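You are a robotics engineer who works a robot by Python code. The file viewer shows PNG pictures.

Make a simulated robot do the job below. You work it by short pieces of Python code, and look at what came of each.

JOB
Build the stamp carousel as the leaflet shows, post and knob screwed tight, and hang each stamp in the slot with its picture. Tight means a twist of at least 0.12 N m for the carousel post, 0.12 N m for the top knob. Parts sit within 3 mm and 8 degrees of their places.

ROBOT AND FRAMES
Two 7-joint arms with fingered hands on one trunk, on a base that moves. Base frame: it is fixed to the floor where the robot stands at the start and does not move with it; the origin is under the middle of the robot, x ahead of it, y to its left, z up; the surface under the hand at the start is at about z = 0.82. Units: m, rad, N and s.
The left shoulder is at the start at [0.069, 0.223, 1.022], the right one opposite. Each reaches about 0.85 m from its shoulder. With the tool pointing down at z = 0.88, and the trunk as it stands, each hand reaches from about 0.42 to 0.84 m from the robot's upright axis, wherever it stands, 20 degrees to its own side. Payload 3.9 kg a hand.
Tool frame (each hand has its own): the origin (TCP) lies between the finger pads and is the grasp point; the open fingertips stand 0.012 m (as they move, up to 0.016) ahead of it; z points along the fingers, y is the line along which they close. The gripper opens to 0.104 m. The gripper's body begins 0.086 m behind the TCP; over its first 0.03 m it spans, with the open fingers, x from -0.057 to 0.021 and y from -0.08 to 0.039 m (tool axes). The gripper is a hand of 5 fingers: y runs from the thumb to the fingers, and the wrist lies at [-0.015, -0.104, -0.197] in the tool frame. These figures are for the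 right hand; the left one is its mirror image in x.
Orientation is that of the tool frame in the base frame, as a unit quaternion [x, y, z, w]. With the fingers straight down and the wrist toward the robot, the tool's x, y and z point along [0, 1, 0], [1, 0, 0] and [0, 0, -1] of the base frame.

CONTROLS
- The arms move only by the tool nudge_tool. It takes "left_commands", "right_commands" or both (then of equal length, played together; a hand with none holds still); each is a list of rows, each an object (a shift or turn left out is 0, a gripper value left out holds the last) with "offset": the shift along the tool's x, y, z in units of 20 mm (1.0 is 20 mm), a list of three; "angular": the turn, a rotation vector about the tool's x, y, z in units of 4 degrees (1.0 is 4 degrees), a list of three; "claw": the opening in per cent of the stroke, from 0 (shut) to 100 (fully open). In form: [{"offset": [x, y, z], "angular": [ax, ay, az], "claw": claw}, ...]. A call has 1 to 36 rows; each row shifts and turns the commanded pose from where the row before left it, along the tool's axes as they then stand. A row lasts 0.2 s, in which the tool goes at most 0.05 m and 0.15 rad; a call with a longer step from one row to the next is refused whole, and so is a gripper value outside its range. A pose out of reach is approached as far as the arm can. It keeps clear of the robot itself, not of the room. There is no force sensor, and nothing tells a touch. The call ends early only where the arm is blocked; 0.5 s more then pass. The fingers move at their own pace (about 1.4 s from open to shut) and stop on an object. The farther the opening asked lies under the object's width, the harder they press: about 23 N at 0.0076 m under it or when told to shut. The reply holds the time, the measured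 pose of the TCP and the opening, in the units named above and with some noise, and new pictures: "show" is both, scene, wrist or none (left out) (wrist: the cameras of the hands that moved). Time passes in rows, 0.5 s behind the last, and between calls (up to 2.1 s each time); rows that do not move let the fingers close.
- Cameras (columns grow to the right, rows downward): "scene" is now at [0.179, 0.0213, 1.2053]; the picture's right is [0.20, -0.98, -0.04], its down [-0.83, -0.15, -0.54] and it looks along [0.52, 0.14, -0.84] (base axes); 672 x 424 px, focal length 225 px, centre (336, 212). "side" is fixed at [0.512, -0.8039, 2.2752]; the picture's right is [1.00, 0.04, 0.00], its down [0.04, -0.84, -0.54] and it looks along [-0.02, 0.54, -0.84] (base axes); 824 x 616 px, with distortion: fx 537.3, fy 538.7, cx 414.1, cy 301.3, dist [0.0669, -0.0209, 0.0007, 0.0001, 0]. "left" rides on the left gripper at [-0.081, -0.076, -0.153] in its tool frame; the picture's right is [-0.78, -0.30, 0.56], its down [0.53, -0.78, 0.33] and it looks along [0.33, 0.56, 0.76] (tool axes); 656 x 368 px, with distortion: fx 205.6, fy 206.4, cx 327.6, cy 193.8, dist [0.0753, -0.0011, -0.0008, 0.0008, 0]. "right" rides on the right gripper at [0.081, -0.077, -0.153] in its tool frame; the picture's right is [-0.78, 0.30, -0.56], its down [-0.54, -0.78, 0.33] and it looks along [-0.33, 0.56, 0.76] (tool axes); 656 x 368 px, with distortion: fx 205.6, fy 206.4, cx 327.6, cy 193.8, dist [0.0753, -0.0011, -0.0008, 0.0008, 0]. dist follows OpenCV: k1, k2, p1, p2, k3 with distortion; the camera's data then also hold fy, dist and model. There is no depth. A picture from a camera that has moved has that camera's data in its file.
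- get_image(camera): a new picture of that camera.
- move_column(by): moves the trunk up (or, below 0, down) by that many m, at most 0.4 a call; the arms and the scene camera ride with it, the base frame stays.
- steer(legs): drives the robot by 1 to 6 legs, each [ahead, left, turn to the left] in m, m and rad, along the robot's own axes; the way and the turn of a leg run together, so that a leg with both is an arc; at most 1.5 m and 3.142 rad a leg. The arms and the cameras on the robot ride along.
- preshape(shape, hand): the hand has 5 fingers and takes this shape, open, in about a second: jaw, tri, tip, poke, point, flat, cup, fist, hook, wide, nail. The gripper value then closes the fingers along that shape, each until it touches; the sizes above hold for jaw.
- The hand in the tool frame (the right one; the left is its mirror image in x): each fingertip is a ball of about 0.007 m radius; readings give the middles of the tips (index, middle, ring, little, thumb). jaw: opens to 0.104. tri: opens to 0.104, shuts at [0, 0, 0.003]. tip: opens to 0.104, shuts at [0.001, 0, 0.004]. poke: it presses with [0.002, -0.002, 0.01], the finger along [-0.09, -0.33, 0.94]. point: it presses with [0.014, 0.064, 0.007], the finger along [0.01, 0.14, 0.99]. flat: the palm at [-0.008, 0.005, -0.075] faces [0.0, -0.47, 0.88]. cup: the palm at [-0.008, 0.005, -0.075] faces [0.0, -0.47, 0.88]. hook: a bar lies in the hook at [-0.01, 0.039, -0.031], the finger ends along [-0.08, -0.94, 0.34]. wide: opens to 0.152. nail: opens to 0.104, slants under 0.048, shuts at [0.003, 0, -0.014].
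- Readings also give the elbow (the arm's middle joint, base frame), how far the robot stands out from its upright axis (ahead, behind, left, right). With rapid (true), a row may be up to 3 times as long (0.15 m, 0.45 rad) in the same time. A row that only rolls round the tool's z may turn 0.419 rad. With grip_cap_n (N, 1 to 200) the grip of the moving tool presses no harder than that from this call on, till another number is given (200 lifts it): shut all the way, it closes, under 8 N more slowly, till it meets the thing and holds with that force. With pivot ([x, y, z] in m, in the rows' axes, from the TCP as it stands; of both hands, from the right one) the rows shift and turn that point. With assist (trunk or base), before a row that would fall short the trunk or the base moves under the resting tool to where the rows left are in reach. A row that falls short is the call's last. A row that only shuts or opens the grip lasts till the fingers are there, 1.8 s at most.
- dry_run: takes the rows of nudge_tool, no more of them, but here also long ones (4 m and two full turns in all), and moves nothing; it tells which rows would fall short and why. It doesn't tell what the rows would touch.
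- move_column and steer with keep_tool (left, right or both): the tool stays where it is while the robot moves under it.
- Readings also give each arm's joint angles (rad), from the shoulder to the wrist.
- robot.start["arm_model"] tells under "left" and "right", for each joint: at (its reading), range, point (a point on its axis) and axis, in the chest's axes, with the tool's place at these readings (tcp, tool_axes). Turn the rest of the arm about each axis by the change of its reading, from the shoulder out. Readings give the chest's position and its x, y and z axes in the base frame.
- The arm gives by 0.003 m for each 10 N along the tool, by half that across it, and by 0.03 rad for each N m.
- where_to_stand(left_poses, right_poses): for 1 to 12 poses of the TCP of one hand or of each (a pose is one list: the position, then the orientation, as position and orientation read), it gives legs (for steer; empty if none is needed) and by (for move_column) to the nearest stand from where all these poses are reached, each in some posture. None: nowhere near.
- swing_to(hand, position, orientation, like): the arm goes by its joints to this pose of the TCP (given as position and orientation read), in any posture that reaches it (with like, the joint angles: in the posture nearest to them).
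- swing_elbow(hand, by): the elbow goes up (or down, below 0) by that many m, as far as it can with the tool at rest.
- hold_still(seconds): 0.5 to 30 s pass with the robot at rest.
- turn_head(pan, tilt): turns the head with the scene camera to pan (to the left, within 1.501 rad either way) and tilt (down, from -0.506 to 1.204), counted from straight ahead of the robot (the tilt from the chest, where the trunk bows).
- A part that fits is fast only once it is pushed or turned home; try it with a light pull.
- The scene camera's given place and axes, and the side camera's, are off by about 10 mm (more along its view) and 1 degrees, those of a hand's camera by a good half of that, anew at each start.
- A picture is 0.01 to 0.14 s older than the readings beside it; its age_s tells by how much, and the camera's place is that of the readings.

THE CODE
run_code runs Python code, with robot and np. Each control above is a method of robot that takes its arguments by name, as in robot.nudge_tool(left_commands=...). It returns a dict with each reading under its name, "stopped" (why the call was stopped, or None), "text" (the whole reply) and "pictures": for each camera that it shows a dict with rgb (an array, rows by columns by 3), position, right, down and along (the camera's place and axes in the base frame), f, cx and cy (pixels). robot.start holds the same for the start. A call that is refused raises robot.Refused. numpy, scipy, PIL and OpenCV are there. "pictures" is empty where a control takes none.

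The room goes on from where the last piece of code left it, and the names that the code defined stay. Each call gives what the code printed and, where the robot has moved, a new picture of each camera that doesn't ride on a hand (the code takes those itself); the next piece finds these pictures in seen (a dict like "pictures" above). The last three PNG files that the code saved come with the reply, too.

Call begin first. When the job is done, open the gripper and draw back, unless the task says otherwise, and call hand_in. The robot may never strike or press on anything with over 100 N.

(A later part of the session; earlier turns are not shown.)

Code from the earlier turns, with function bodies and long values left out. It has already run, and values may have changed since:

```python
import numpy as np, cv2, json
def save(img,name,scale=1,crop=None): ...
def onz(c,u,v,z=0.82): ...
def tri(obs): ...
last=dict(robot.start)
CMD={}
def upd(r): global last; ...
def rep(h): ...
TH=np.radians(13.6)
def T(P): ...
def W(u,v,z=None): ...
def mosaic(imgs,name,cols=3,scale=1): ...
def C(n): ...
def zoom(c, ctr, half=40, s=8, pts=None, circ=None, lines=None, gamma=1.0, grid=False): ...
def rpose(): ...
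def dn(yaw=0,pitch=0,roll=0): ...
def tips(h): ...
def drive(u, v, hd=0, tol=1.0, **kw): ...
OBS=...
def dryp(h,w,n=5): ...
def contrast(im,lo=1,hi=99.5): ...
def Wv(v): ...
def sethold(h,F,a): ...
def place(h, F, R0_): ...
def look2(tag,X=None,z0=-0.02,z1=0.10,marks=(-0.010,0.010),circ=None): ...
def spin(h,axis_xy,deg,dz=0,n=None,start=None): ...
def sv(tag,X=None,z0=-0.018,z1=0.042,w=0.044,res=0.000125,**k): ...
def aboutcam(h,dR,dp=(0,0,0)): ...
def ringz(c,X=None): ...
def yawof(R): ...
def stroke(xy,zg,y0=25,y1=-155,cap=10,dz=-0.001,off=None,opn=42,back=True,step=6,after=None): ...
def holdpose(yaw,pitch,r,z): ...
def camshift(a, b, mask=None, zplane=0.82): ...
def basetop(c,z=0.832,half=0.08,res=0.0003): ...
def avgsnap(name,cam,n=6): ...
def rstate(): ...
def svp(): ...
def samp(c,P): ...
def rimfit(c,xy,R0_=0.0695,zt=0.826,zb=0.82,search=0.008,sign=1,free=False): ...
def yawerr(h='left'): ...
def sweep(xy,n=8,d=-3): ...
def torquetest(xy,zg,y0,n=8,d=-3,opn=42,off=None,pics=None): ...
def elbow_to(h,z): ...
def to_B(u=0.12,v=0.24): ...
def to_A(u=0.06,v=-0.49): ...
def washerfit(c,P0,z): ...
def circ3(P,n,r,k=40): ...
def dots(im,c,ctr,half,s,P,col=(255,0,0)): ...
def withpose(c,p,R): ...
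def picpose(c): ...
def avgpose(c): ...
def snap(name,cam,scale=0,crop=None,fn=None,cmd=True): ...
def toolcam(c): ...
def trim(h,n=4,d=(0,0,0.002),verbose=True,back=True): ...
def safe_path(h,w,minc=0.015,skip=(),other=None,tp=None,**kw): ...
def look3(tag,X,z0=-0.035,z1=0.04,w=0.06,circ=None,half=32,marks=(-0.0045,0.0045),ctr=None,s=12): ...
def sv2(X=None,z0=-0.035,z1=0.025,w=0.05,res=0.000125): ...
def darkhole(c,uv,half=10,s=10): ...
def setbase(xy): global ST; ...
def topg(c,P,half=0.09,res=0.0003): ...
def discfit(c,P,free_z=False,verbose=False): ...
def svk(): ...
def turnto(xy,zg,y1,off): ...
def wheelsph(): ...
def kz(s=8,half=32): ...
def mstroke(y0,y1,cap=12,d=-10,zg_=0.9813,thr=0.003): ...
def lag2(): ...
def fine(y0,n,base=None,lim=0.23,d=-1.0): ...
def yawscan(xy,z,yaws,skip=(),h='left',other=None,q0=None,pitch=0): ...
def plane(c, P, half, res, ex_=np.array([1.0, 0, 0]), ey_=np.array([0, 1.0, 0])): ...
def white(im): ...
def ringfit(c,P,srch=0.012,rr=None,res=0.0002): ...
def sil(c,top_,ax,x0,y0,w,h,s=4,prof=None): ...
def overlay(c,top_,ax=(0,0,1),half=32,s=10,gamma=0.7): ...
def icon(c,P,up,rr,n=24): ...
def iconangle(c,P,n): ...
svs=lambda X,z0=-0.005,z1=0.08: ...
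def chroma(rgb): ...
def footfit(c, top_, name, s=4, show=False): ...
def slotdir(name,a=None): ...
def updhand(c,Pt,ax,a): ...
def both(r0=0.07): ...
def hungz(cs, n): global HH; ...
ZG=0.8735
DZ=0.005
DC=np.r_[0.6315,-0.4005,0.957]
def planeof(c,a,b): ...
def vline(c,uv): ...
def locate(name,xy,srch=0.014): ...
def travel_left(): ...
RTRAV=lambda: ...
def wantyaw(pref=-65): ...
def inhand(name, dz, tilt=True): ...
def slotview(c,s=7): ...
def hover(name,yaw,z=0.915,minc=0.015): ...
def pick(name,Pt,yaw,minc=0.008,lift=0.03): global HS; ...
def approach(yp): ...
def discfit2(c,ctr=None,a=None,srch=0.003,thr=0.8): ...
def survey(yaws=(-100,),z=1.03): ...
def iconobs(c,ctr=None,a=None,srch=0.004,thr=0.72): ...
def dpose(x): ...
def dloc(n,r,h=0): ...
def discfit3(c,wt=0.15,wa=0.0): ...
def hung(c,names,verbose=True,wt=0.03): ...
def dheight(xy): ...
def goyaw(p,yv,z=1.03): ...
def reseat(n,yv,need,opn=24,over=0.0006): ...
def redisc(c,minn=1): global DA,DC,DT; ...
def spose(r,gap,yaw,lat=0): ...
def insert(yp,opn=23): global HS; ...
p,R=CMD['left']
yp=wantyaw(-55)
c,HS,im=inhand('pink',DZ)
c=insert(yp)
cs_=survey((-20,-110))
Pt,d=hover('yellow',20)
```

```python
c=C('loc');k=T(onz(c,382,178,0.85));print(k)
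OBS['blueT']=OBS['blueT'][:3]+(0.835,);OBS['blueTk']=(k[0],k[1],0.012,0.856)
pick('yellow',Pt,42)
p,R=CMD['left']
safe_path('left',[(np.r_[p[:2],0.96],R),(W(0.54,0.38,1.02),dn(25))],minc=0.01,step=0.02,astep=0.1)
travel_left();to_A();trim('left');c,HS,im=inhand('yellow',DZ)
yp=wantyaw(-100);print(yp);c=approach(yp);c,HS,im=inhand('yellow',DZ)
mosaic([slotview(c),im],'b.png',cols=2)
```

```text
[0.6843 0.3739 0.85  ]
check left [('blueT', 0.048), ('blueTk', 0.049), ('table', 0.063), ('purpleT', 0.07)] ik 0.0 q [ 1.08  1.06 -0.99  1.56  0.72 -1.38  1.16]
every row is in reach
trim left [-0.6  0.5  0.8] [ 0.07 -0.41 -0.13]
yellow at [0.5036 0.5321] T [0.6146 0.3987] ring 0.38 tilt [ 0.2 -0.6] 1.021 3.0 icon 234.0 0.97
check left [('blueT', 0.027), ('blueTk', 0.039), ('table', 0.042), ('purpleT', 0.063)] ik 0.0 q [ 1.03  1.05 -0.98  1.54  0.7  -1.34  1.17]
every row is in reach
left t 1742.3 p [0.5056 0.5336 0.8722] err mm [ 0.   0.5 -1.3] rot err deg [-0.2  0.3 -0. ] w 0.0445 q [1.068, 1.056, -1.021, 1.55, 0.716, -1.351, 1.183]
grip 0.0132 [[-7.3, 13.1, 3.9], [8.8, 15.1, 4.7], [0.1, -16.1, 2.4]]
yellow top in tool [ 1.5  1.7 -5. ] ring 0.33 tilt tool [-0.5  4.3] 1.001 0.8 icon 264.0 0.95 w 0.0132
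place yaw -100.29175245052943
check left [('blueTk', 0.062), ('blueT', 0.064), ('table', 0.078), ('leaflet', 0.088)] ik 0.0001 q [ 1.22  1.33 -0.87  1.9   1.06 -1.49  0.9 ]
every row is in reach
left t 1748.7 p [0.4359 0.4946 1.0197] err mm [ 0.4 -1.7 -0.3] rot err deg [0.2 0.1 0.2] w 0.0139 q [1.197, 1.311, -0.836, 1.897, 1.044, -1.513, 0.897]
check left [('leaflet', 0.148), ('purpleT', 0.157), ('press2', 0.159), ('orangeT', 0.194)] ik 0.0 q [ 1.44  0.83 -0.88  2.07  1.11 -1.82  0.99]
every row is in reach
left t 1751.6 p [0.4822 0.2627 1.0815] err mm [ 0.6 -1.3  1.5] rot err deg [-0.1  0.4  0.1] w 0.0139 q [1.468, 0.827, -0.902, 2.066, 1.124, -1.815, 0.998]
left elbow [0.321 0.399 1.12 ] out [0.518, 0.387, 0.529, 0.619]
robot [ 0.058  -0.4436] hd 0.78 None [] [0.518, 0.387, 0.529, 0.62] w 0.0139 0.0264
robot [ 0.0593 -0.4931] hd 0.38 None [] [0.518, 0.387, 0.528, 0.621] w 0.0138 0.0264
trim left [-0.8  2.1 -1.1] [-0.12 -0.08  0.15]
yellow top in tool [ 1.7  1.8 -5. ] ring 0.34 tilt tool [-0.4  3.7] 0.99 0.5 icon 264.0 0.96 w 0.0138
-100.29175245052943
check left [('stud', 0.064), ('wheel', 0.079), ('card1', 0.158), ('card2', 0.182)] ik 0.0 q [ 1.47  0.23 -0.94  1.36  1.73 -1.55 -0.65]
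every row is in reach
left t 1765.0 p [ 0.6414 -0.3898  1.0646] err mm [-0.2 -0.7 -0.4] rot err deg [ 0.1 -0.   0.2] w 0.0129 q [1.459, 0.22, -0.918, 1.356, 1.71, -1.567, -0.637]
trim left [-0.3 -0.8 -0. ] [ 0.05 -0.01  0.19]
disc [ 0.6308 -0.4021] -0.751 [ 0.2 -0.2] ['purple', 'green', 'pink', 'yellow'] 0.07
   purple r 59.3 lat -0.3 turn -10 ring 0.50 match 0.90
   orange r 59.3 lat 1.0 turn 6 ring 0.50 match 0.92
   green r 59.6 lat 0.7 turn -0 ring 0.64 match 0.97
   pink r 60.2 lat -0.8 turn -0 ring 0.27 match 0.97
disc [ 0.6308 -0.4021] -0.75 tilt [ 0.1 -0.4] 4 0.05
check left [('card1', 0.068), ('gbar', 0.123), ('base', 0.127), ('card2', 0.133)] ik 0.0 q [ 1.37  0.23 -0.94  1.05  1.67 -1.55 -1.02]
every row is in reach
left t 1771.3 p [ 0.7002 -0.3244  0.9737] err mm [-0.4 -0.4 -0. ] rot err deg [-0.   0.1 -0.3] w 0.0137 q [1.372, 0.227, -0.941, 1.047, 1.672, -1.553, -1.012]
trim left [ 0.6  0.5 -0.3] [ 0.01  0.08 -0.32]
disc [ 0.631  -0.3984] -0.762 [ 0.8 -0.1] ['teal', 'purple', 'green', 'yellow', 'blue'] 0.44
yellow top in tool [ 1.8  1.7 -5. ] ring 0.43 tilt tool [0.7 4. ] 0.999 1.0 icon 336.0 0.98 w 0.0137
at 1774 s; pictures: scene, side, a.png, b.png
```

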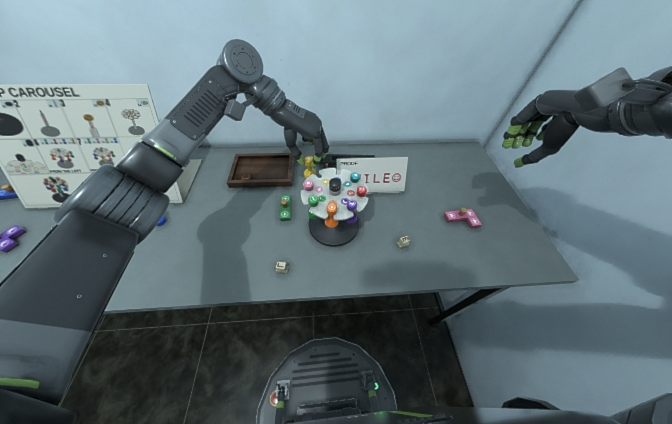

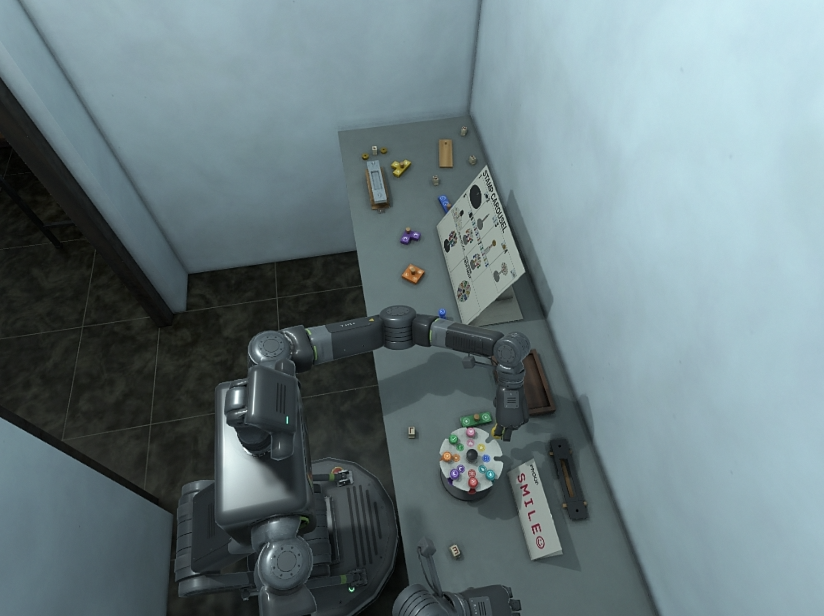

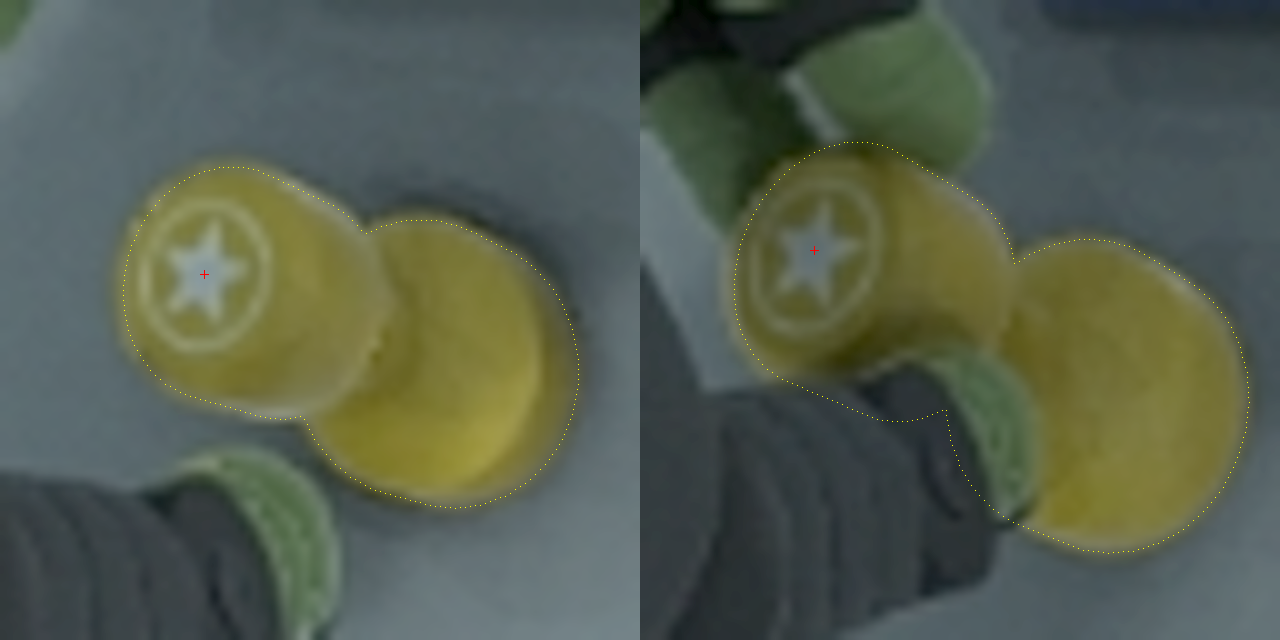

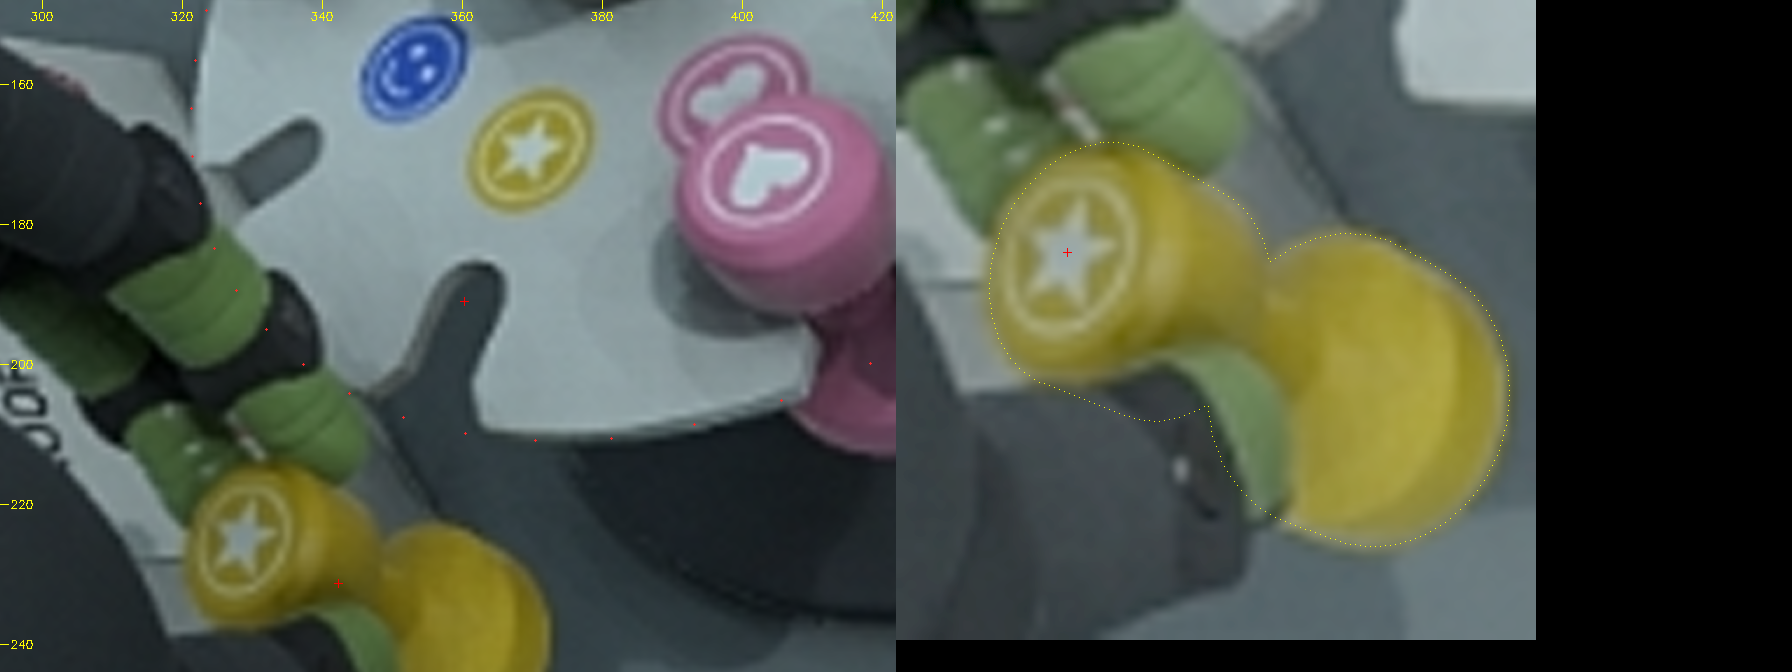

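```python
print('robot',T(rpose()[:2]),np.degrees(rpose()[2]-TH),last['chest position']);rep('left')
c=snap('l','left');x,ns,res=discfit3(c,0.03);print(x[:3].round(4),np.degrees(x[3:]).round(1),ns,res)
c2=snap('l2','left',cmd=False);x,ns,res=discfit3(c2,0.03);print('readings',x[:3].round(4),np.degrees(x[3:]).round(1),ns,res)
trim('left',6)
c=snap('l','left');x,ns,res=discfit3(c,0.03);print(x[:3].round(4),np.degrees(x[3:]).round(1),ns,res)
cd=snap('d','side')
mosaic([zoom(C('dB_'),(471,465),45,9),zoom(cd,(471,465),45,9)],'a.png',cols=2);save(c,'b.png',2)
```

```text
robot [ 0.0593 -0.4929] 0.3801702011920864 [0.1623, -0.4679, 1.1476]
left t 1773.9 p [ 0.7009 -0.3253  0.9755] err mm [ 0.3 -1.3  1.8] rot err deg [0.2 0.3 0.1] w 0.0137 q [1.372, 0.227, -0.939, 1.054, 1.667, -1.552, -0.997]
[ 0.631  -0.3984 -0.7626] [ 0.9 -0. ] ['teal', 'purple', 'green', 'yellow', 'blue'] 0.49
readings [ 0.632  -0.4011 -0.7565] [0.3 0. ] ['teal', 'purple', 'green', 'yellow', 'blue'] 0.13
trim left [-0.5 -0.7  0.7] [0.15 0.24 0.14]
[ 0.6309 -0.4    -0.7577] [ 0.6 -0.1] ['teal', 'purple', 'orange', 'green', 'yellow', 'blue'] 0.36
at 1778 s; pictures: scene, side, a.png, b.png
```

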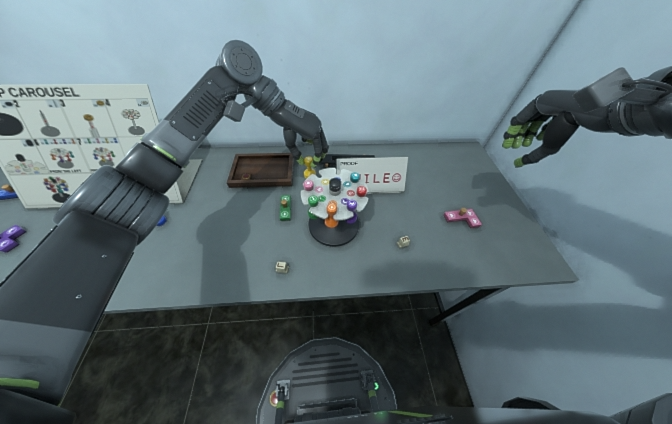

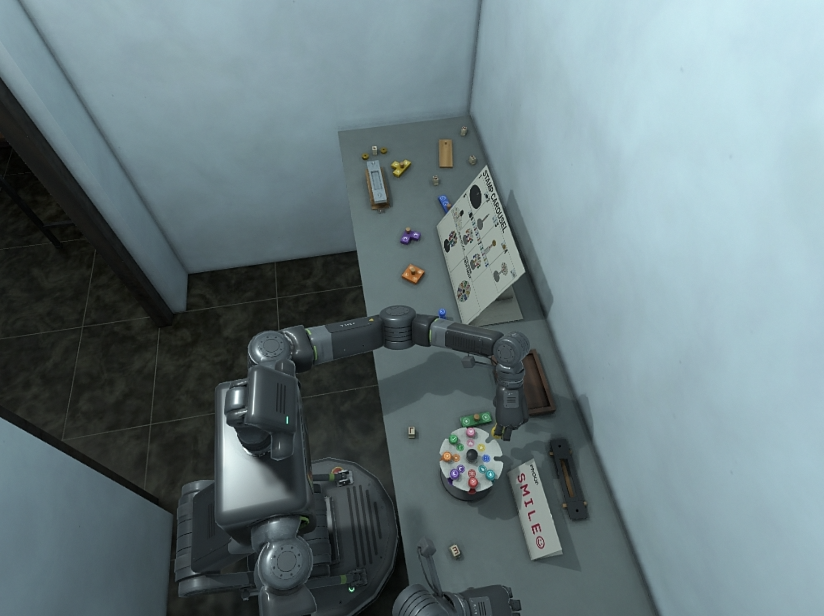

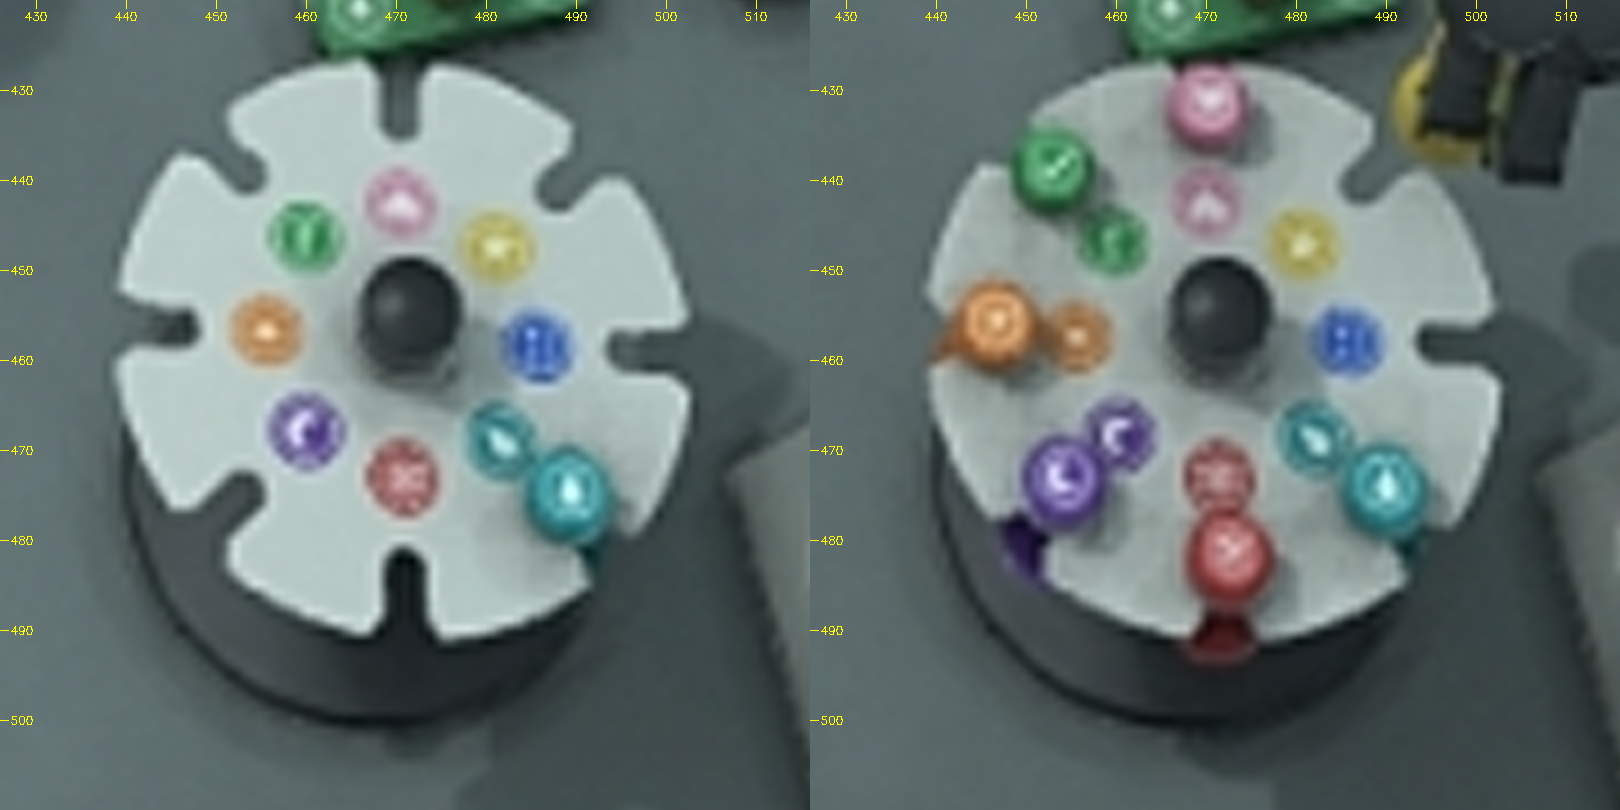

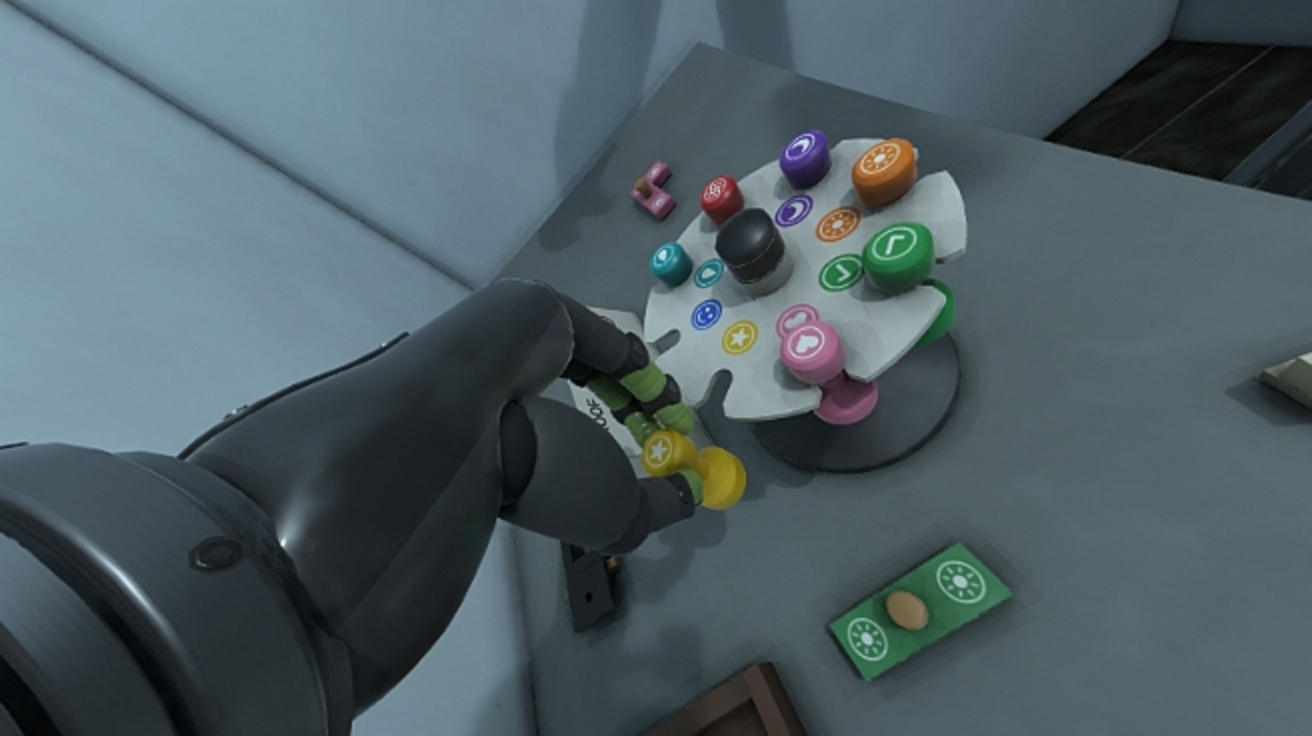

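```python
c=insert(yp);cs_=survey((-20,-110))
mosaic([zoom(k,DC,(80,80),6) for k in cs_],'b.png',cols=2)
```

```text
disc [ 0.6309 -0.4   ] -0.757 [ 0.5 -0.1] ['teal', 'purple', 'orange', 'green', 'yellow', 'blue'] 0.37
disc [ 0.6303 -0.4013] -0.755 [0.8 0. ] ['teal', 'purple', 'orange', 'green', 'pink', 'yellow', 'blue'] 0.19
left t 1780.7 p [ 0.6742 -0.3522  0.9741] err mm [0.9 0.1 0.4] rot err deg [-0.3 -0.2  0.1] w 0.0138 q [1.319, 0.272, -0.956, 1.265, 1.656, -1.484, -0.873]
yellow top in tool [ 1.9  1.8 -5. ] ring 0.42 tilt tool [0.7 4. ] 0 0 icon 336.0 0.98 w 0.0138
disc [ 0.6305 -0.4013] -0.756 [ 0.5 -0.3] ['purple', 'orange', 'green', 'pink', 'yellow'] 0.1
left t 1782.2 p [ 0.6712 -0.3558  0.9703] err mm [1.7 0.8 0.4] rot err deg [-0.4 -0.2  0. ] w 0.0137 q [1.309, 0.274, -0.958, 1.288, 1.649, -1.475, -0.859]
yellow top in tool [ 1.8  1.4 -5. ] ring 0.42 tilt tool [0.7 4. ] 0 0 icon 192.00000000000003 0.98 w 0.0137
disc [ 0.6304 -0.4009] -0.75 [ 0.7 -0.7] ['purple', 'orange', 'green', 'pink', 'yellow'] 0.38
open [[-8.5, 17.4, 4.2], [8.1, 19.0, 3.8], [0.7, -21.1, 3.7]] shift 0.0
disc [ 0.6313 -0.4002] -0.74 [1. 0.] ['purple', 'orange', 'green', 'pink', 'yellow', 'blue'] 0.34
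disc [ 0.631 -0.402] -0.738 [-0.1  0.9] ['teal', 'red', 'purple', 'orange', 'green', 'pink', 'yellow', 'blue'] 0.36
   teal r 59.4 lat 0.2 turn -1 ring 0.55 match 0.97
   red r 59.9 lat 0.3 turn 3 ring 0.78 match 0.91
   purple r 59.4 lat -0.5 turn -5 ring 0.69 match 0.98
   orange r 59.4 lat 1.1 turn 4 ring 0.59 match 0.97
   green r 59.5 lat 0.9 turn -3 ring 0.67 match 0.97
   yellow r 60.2 lat -0.4 turn -1 ring 0.27 match 0.93
disc [ 0.631 -0.402] -0.739 tilt [-0.2  1. ] 8 0.38
disc [ 0.6299 -0.4014] -0.742 [0.8 0.8] ['teal', 'red', 'purple', 'green', 'pink', 'yellow', 'blue'] 0.21
   teal r 60.0 lat 0.0 turn -2 ring 0.44 match 0.96
   red r 60.4 lat 0.6 turn 2 ring 0.63 match 0.73
   purple r 59.4 lat -0.3 turn -4 ring 0.61 match 0.95
   orange r 59.4 lat 0.9 turn 6 ring 0.52 match 0.95
   green r 59.7 lat 0.6 turn -0 ring 0.64 match 0.98
   pink r 60.3 lat -0.6 turn -0 ring 0.29 match 0.98
   yellow r 60.2 lat 0.1 turn -0 ring 0.47 match 0.99
disc [ 0.6299 -0.4014] -0.742 tilt [0.8 0.8] 8 0.21
at 1794 s; pictures: scene, side, a.png, b.png
```

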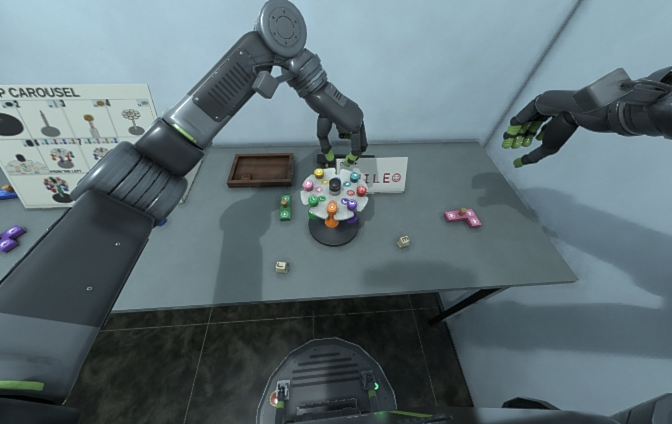

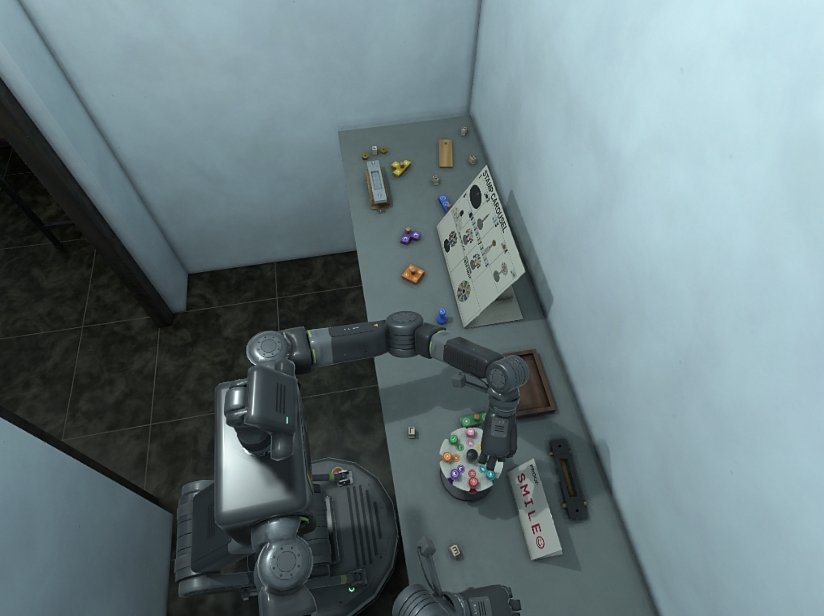

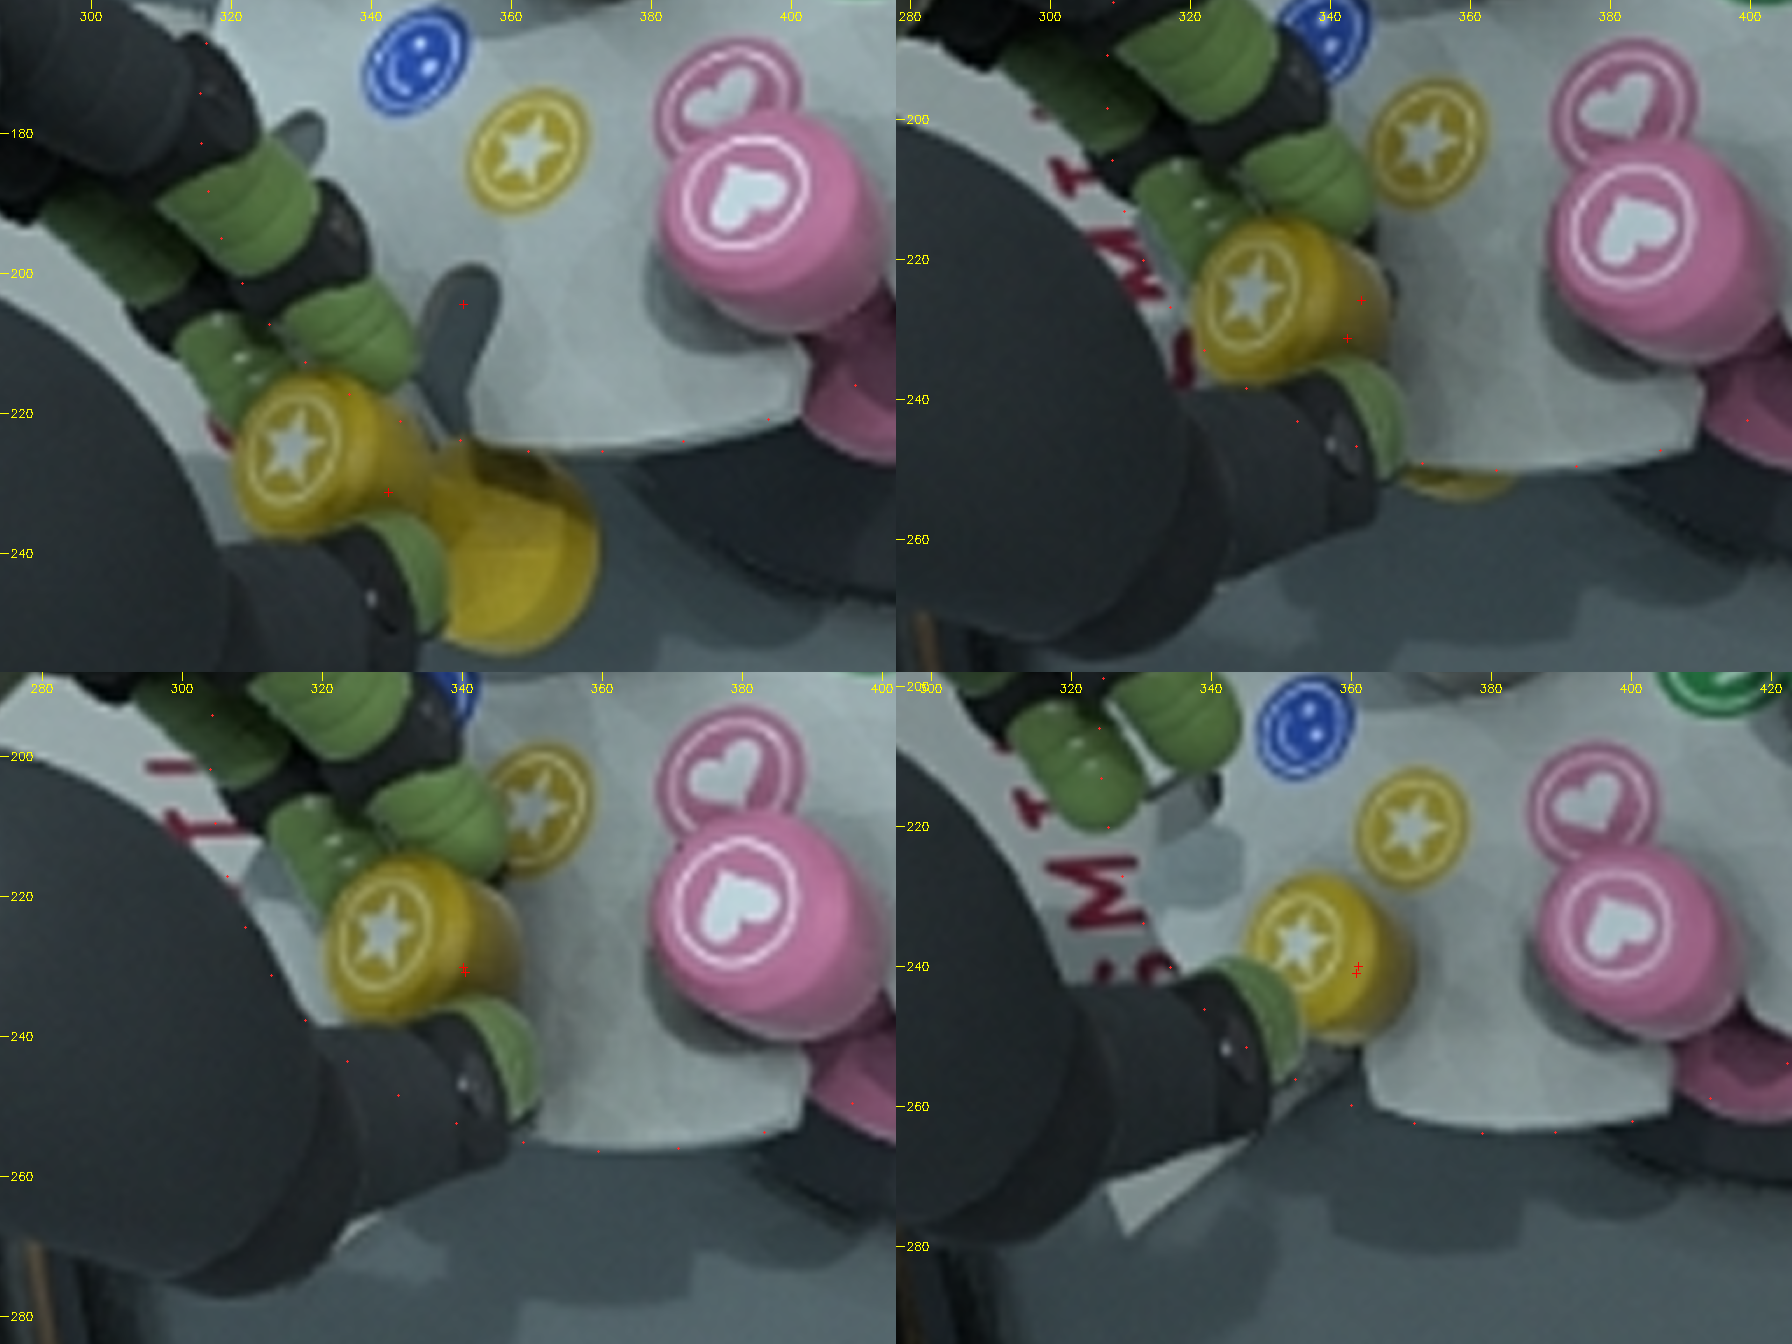

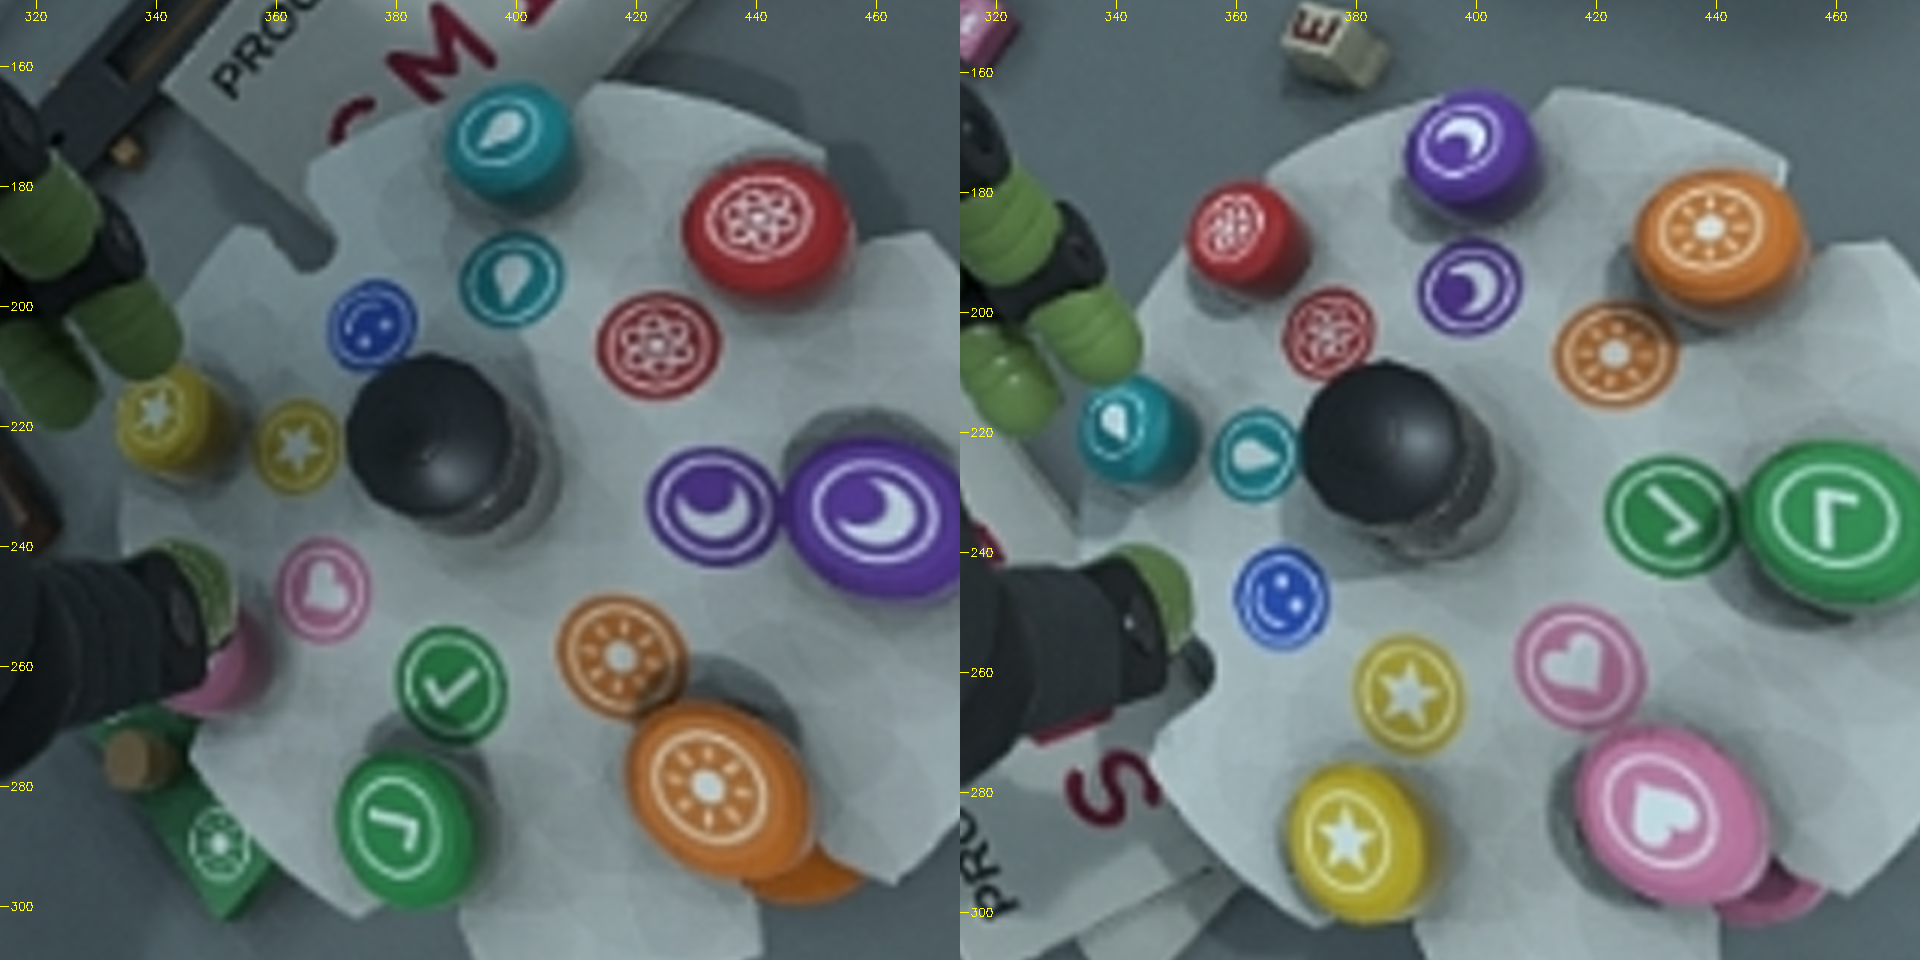

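```python
DT=np.radians([0.3,0.8])
goyaw(DC,-60,1.06);travel_left()
cs=snap('s','scene');cd=snap('d','side')
mosaic([zoom(cs,(350,170),30,12),zoom(cd,(525,470),30,12)],'a.png',cols=2)
Pt,d=hover('blue',45)
tp=tips('left')
yawscan(Pt,ZG,range(45,135,15),skip=('blue',))
```

```text
check left [('stud', 0.062), ('wheel', 0.075), ('card1', 0.163), ('card2', 0.196)] ik 0.0 q [ 1.54  0.88 -0.99  2.08  1.16 -1.75  1.03]
every row is in reach
left t 1799.0 p [ 0.5704 -0.1589  1.079 ] err mm [-1.2  1.  -1. ] rot err deg [-0.1 -0.3 -0.2] w 0.022 q [1.511, 0.869, -0.967, 2.091, 1.148, -1.765, 1.031]
left elbow [ 0.317 -0.038  1.107] out [0.518, 0.387, 0.527, 0.619]
check left [('leaflet', 0.051), ('table', 0.083), ('orangeT', 0.145), ('tray', 0.152)] ik 0.0 q [ 1.04  1.13 -0.92  1.81  0.73 -1.57  1.31]
every row is in reach
left t 1804.4 p [0.5626 0.0701 0.9131] err mm [ 0.3  1.  -1.9] rot err deg [-0.2 -0.3 -0.3] w 0.0446 q [1.054, 1.14, -0.946, 1.82, 0.74, -1.557, 1.325]
left elbow [0.212 0.022 1.07 ] out [0.558, 0.388, 0.589, 0.619]
trim left [ 0.2  1.2 -1.4] [-0.2  -0.25 -0.28]
blue at [0.5578 0.0678] T [ 0.5581 -0.0653] ring 0.45 tilt [ 0.4 -0.1] 1.023 3.0 icon 250.00000000000003 0.89
turn needed -157 mod 360
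45 ik 0.0 [('leaflet', 0.032), ('table', 0.042), ('orangeT', 0.12)] [ 1.   1.1 -1.   1.8  0.7 -1.5  1.4]
60 ik 0.0001 [('leaflet', 0.036), ('table', 0.042), ('orangeT', 0.121)] [ 1.   1.  -1.   1.8  0.6 -1.7  1.6]
75 ik 0.0001 [('leaflet', 0.041), ('table', 0.042), ('orangeT', 0.122)] [ 1.   1.  -1.   1.7  0.6 -1.9  1.8]
90 ik 0.0 [('table', 0.042), ('leaflet', 0.047), ('orangeT', 0.119)] [ 1.1  0.9 -1.1  1.6  0.7 -2.   2. ]
105 ik 0.0 [('leaflet', 0.036), ('table', 0.042), ('tray', 0.115)] [ 1.4  0.9 -1.4  1.4  0.9 -2.   2.3]
120 ik 0.0 [('leaflet', 0.025), ('table', 0.042), ('tray', 0.112)] [ 1.5  0.8 -1.6  1.3  1.1 -2.   2.5]
at 1807 s; pictures: scene, side, a.png, b.png
```

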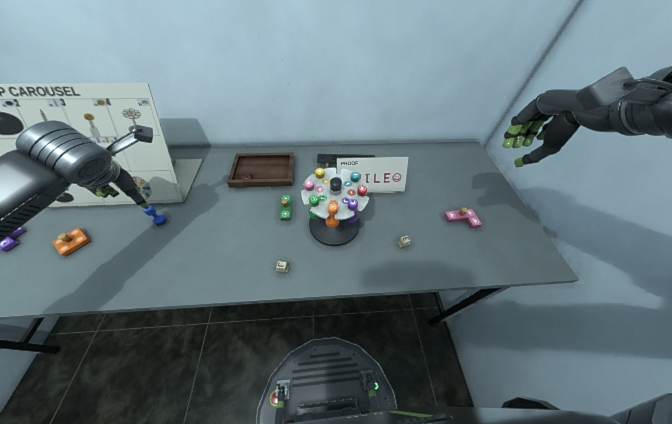

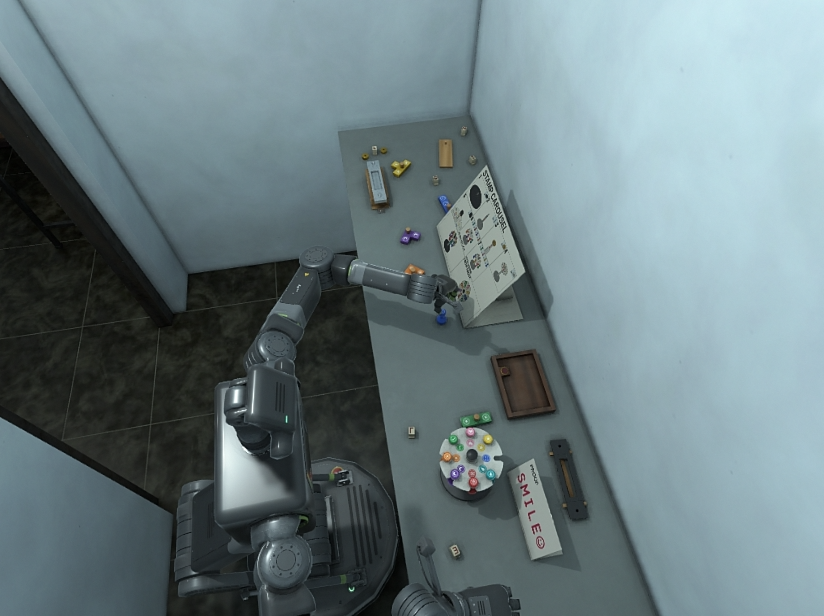

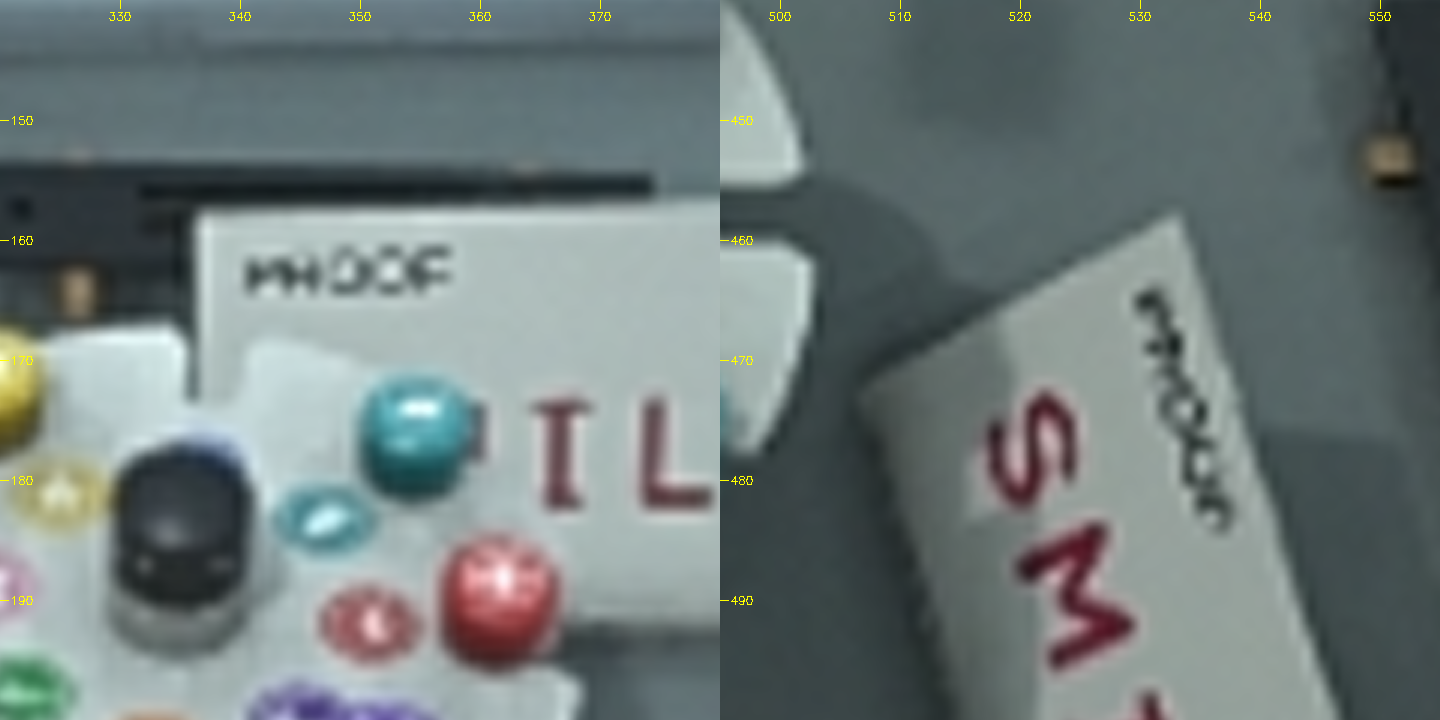

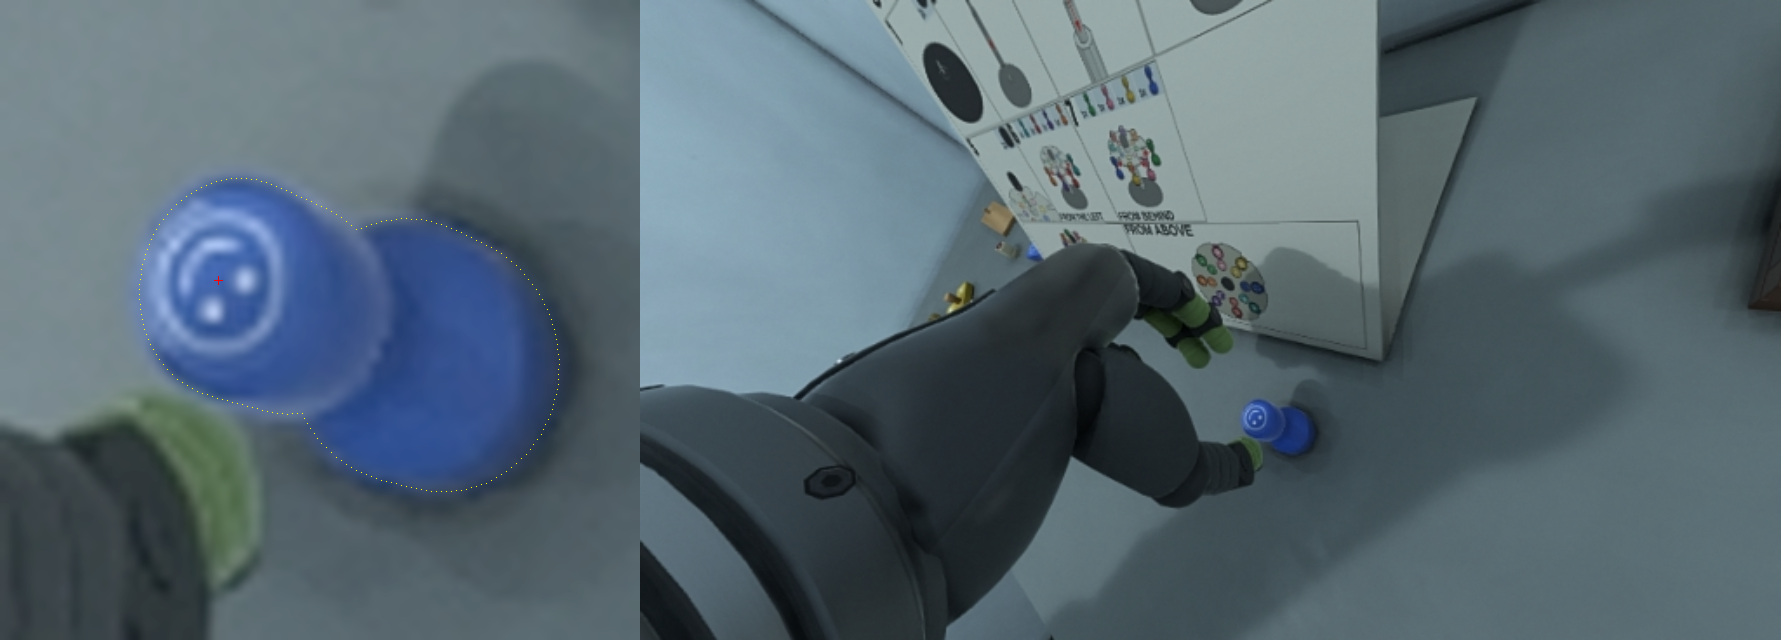

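```python
Pc,e=tri([(cs,336.2,157.7),(cd,533.2,457.7)]);print('card corner',T(Pc),e)
elbow_to('left',1.17);rep('left')
pick('blue',Pt,100)
```

```text
card corner [ 0.6826 -0.5559  0.9198] [0.006, 0.006]
left elbow [0.223 0.025 1.169] out [0.559, 0.386, 0.589, 0.619]
left t 1808.8 p [0.5642 0.069  0.9146] err mm [ 1.9 -0.1 -0.4] rot err deg [-0.1 -0.1  0.3] w 0.0446 q [1.827, 1.169, -1.936, 1.812, 0.942, -1.314, 1.56]
check left [('leaflet', 0.052), ('table', 0.063), ('orangeT', 0.124), ('tray', 0.125)] ik 0.0 q [ 1.72  0.89 -1.89  1.48  1.18 -1.78  2.32]
every row is in reach
trim left [ 1.7 -1.6  0.4] [-0.09 -0.27  0.29]
blue at [0.5575 0.0674] T [ 0.5577 -0.0656] ring 0.5 tilt [-0.3  0.2] 1.03 4.3 icon 252.0 0.86
check left [('table', 0.042), ('leaflet', 0.042), ('orangeT', 0.117), ('tray', 0.118)] ik 0.0 q [ 1.68  0.88 -1.9   1.47  1.17 -1.74  2.34]
every row is in reach
left t 1815.8 p [0.5572 0.0715 0.8722] err mm [-0.4  1.9 -1.3] rot err deg [-0.3  0.2 -0.2] w 0.0446 q [1.679, 0.881, -1.888, 1.475, 1.166, -1.747, 2.335]
grip 0.0142 [[-7.6, 12.6, 4.1], [8.9, 12.4, 3.9], [1.0, -17.7, 3.5]]
blue top in tool [ 0.3  1.  -5. ] ring 0.51 tilt tool [0.4 4.9] 0.98 2.0 icon 154.0 0.87 w 0.0142
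place yaw -61.487069473376266
at 1820 s; pictures: scene, side, a.png
```

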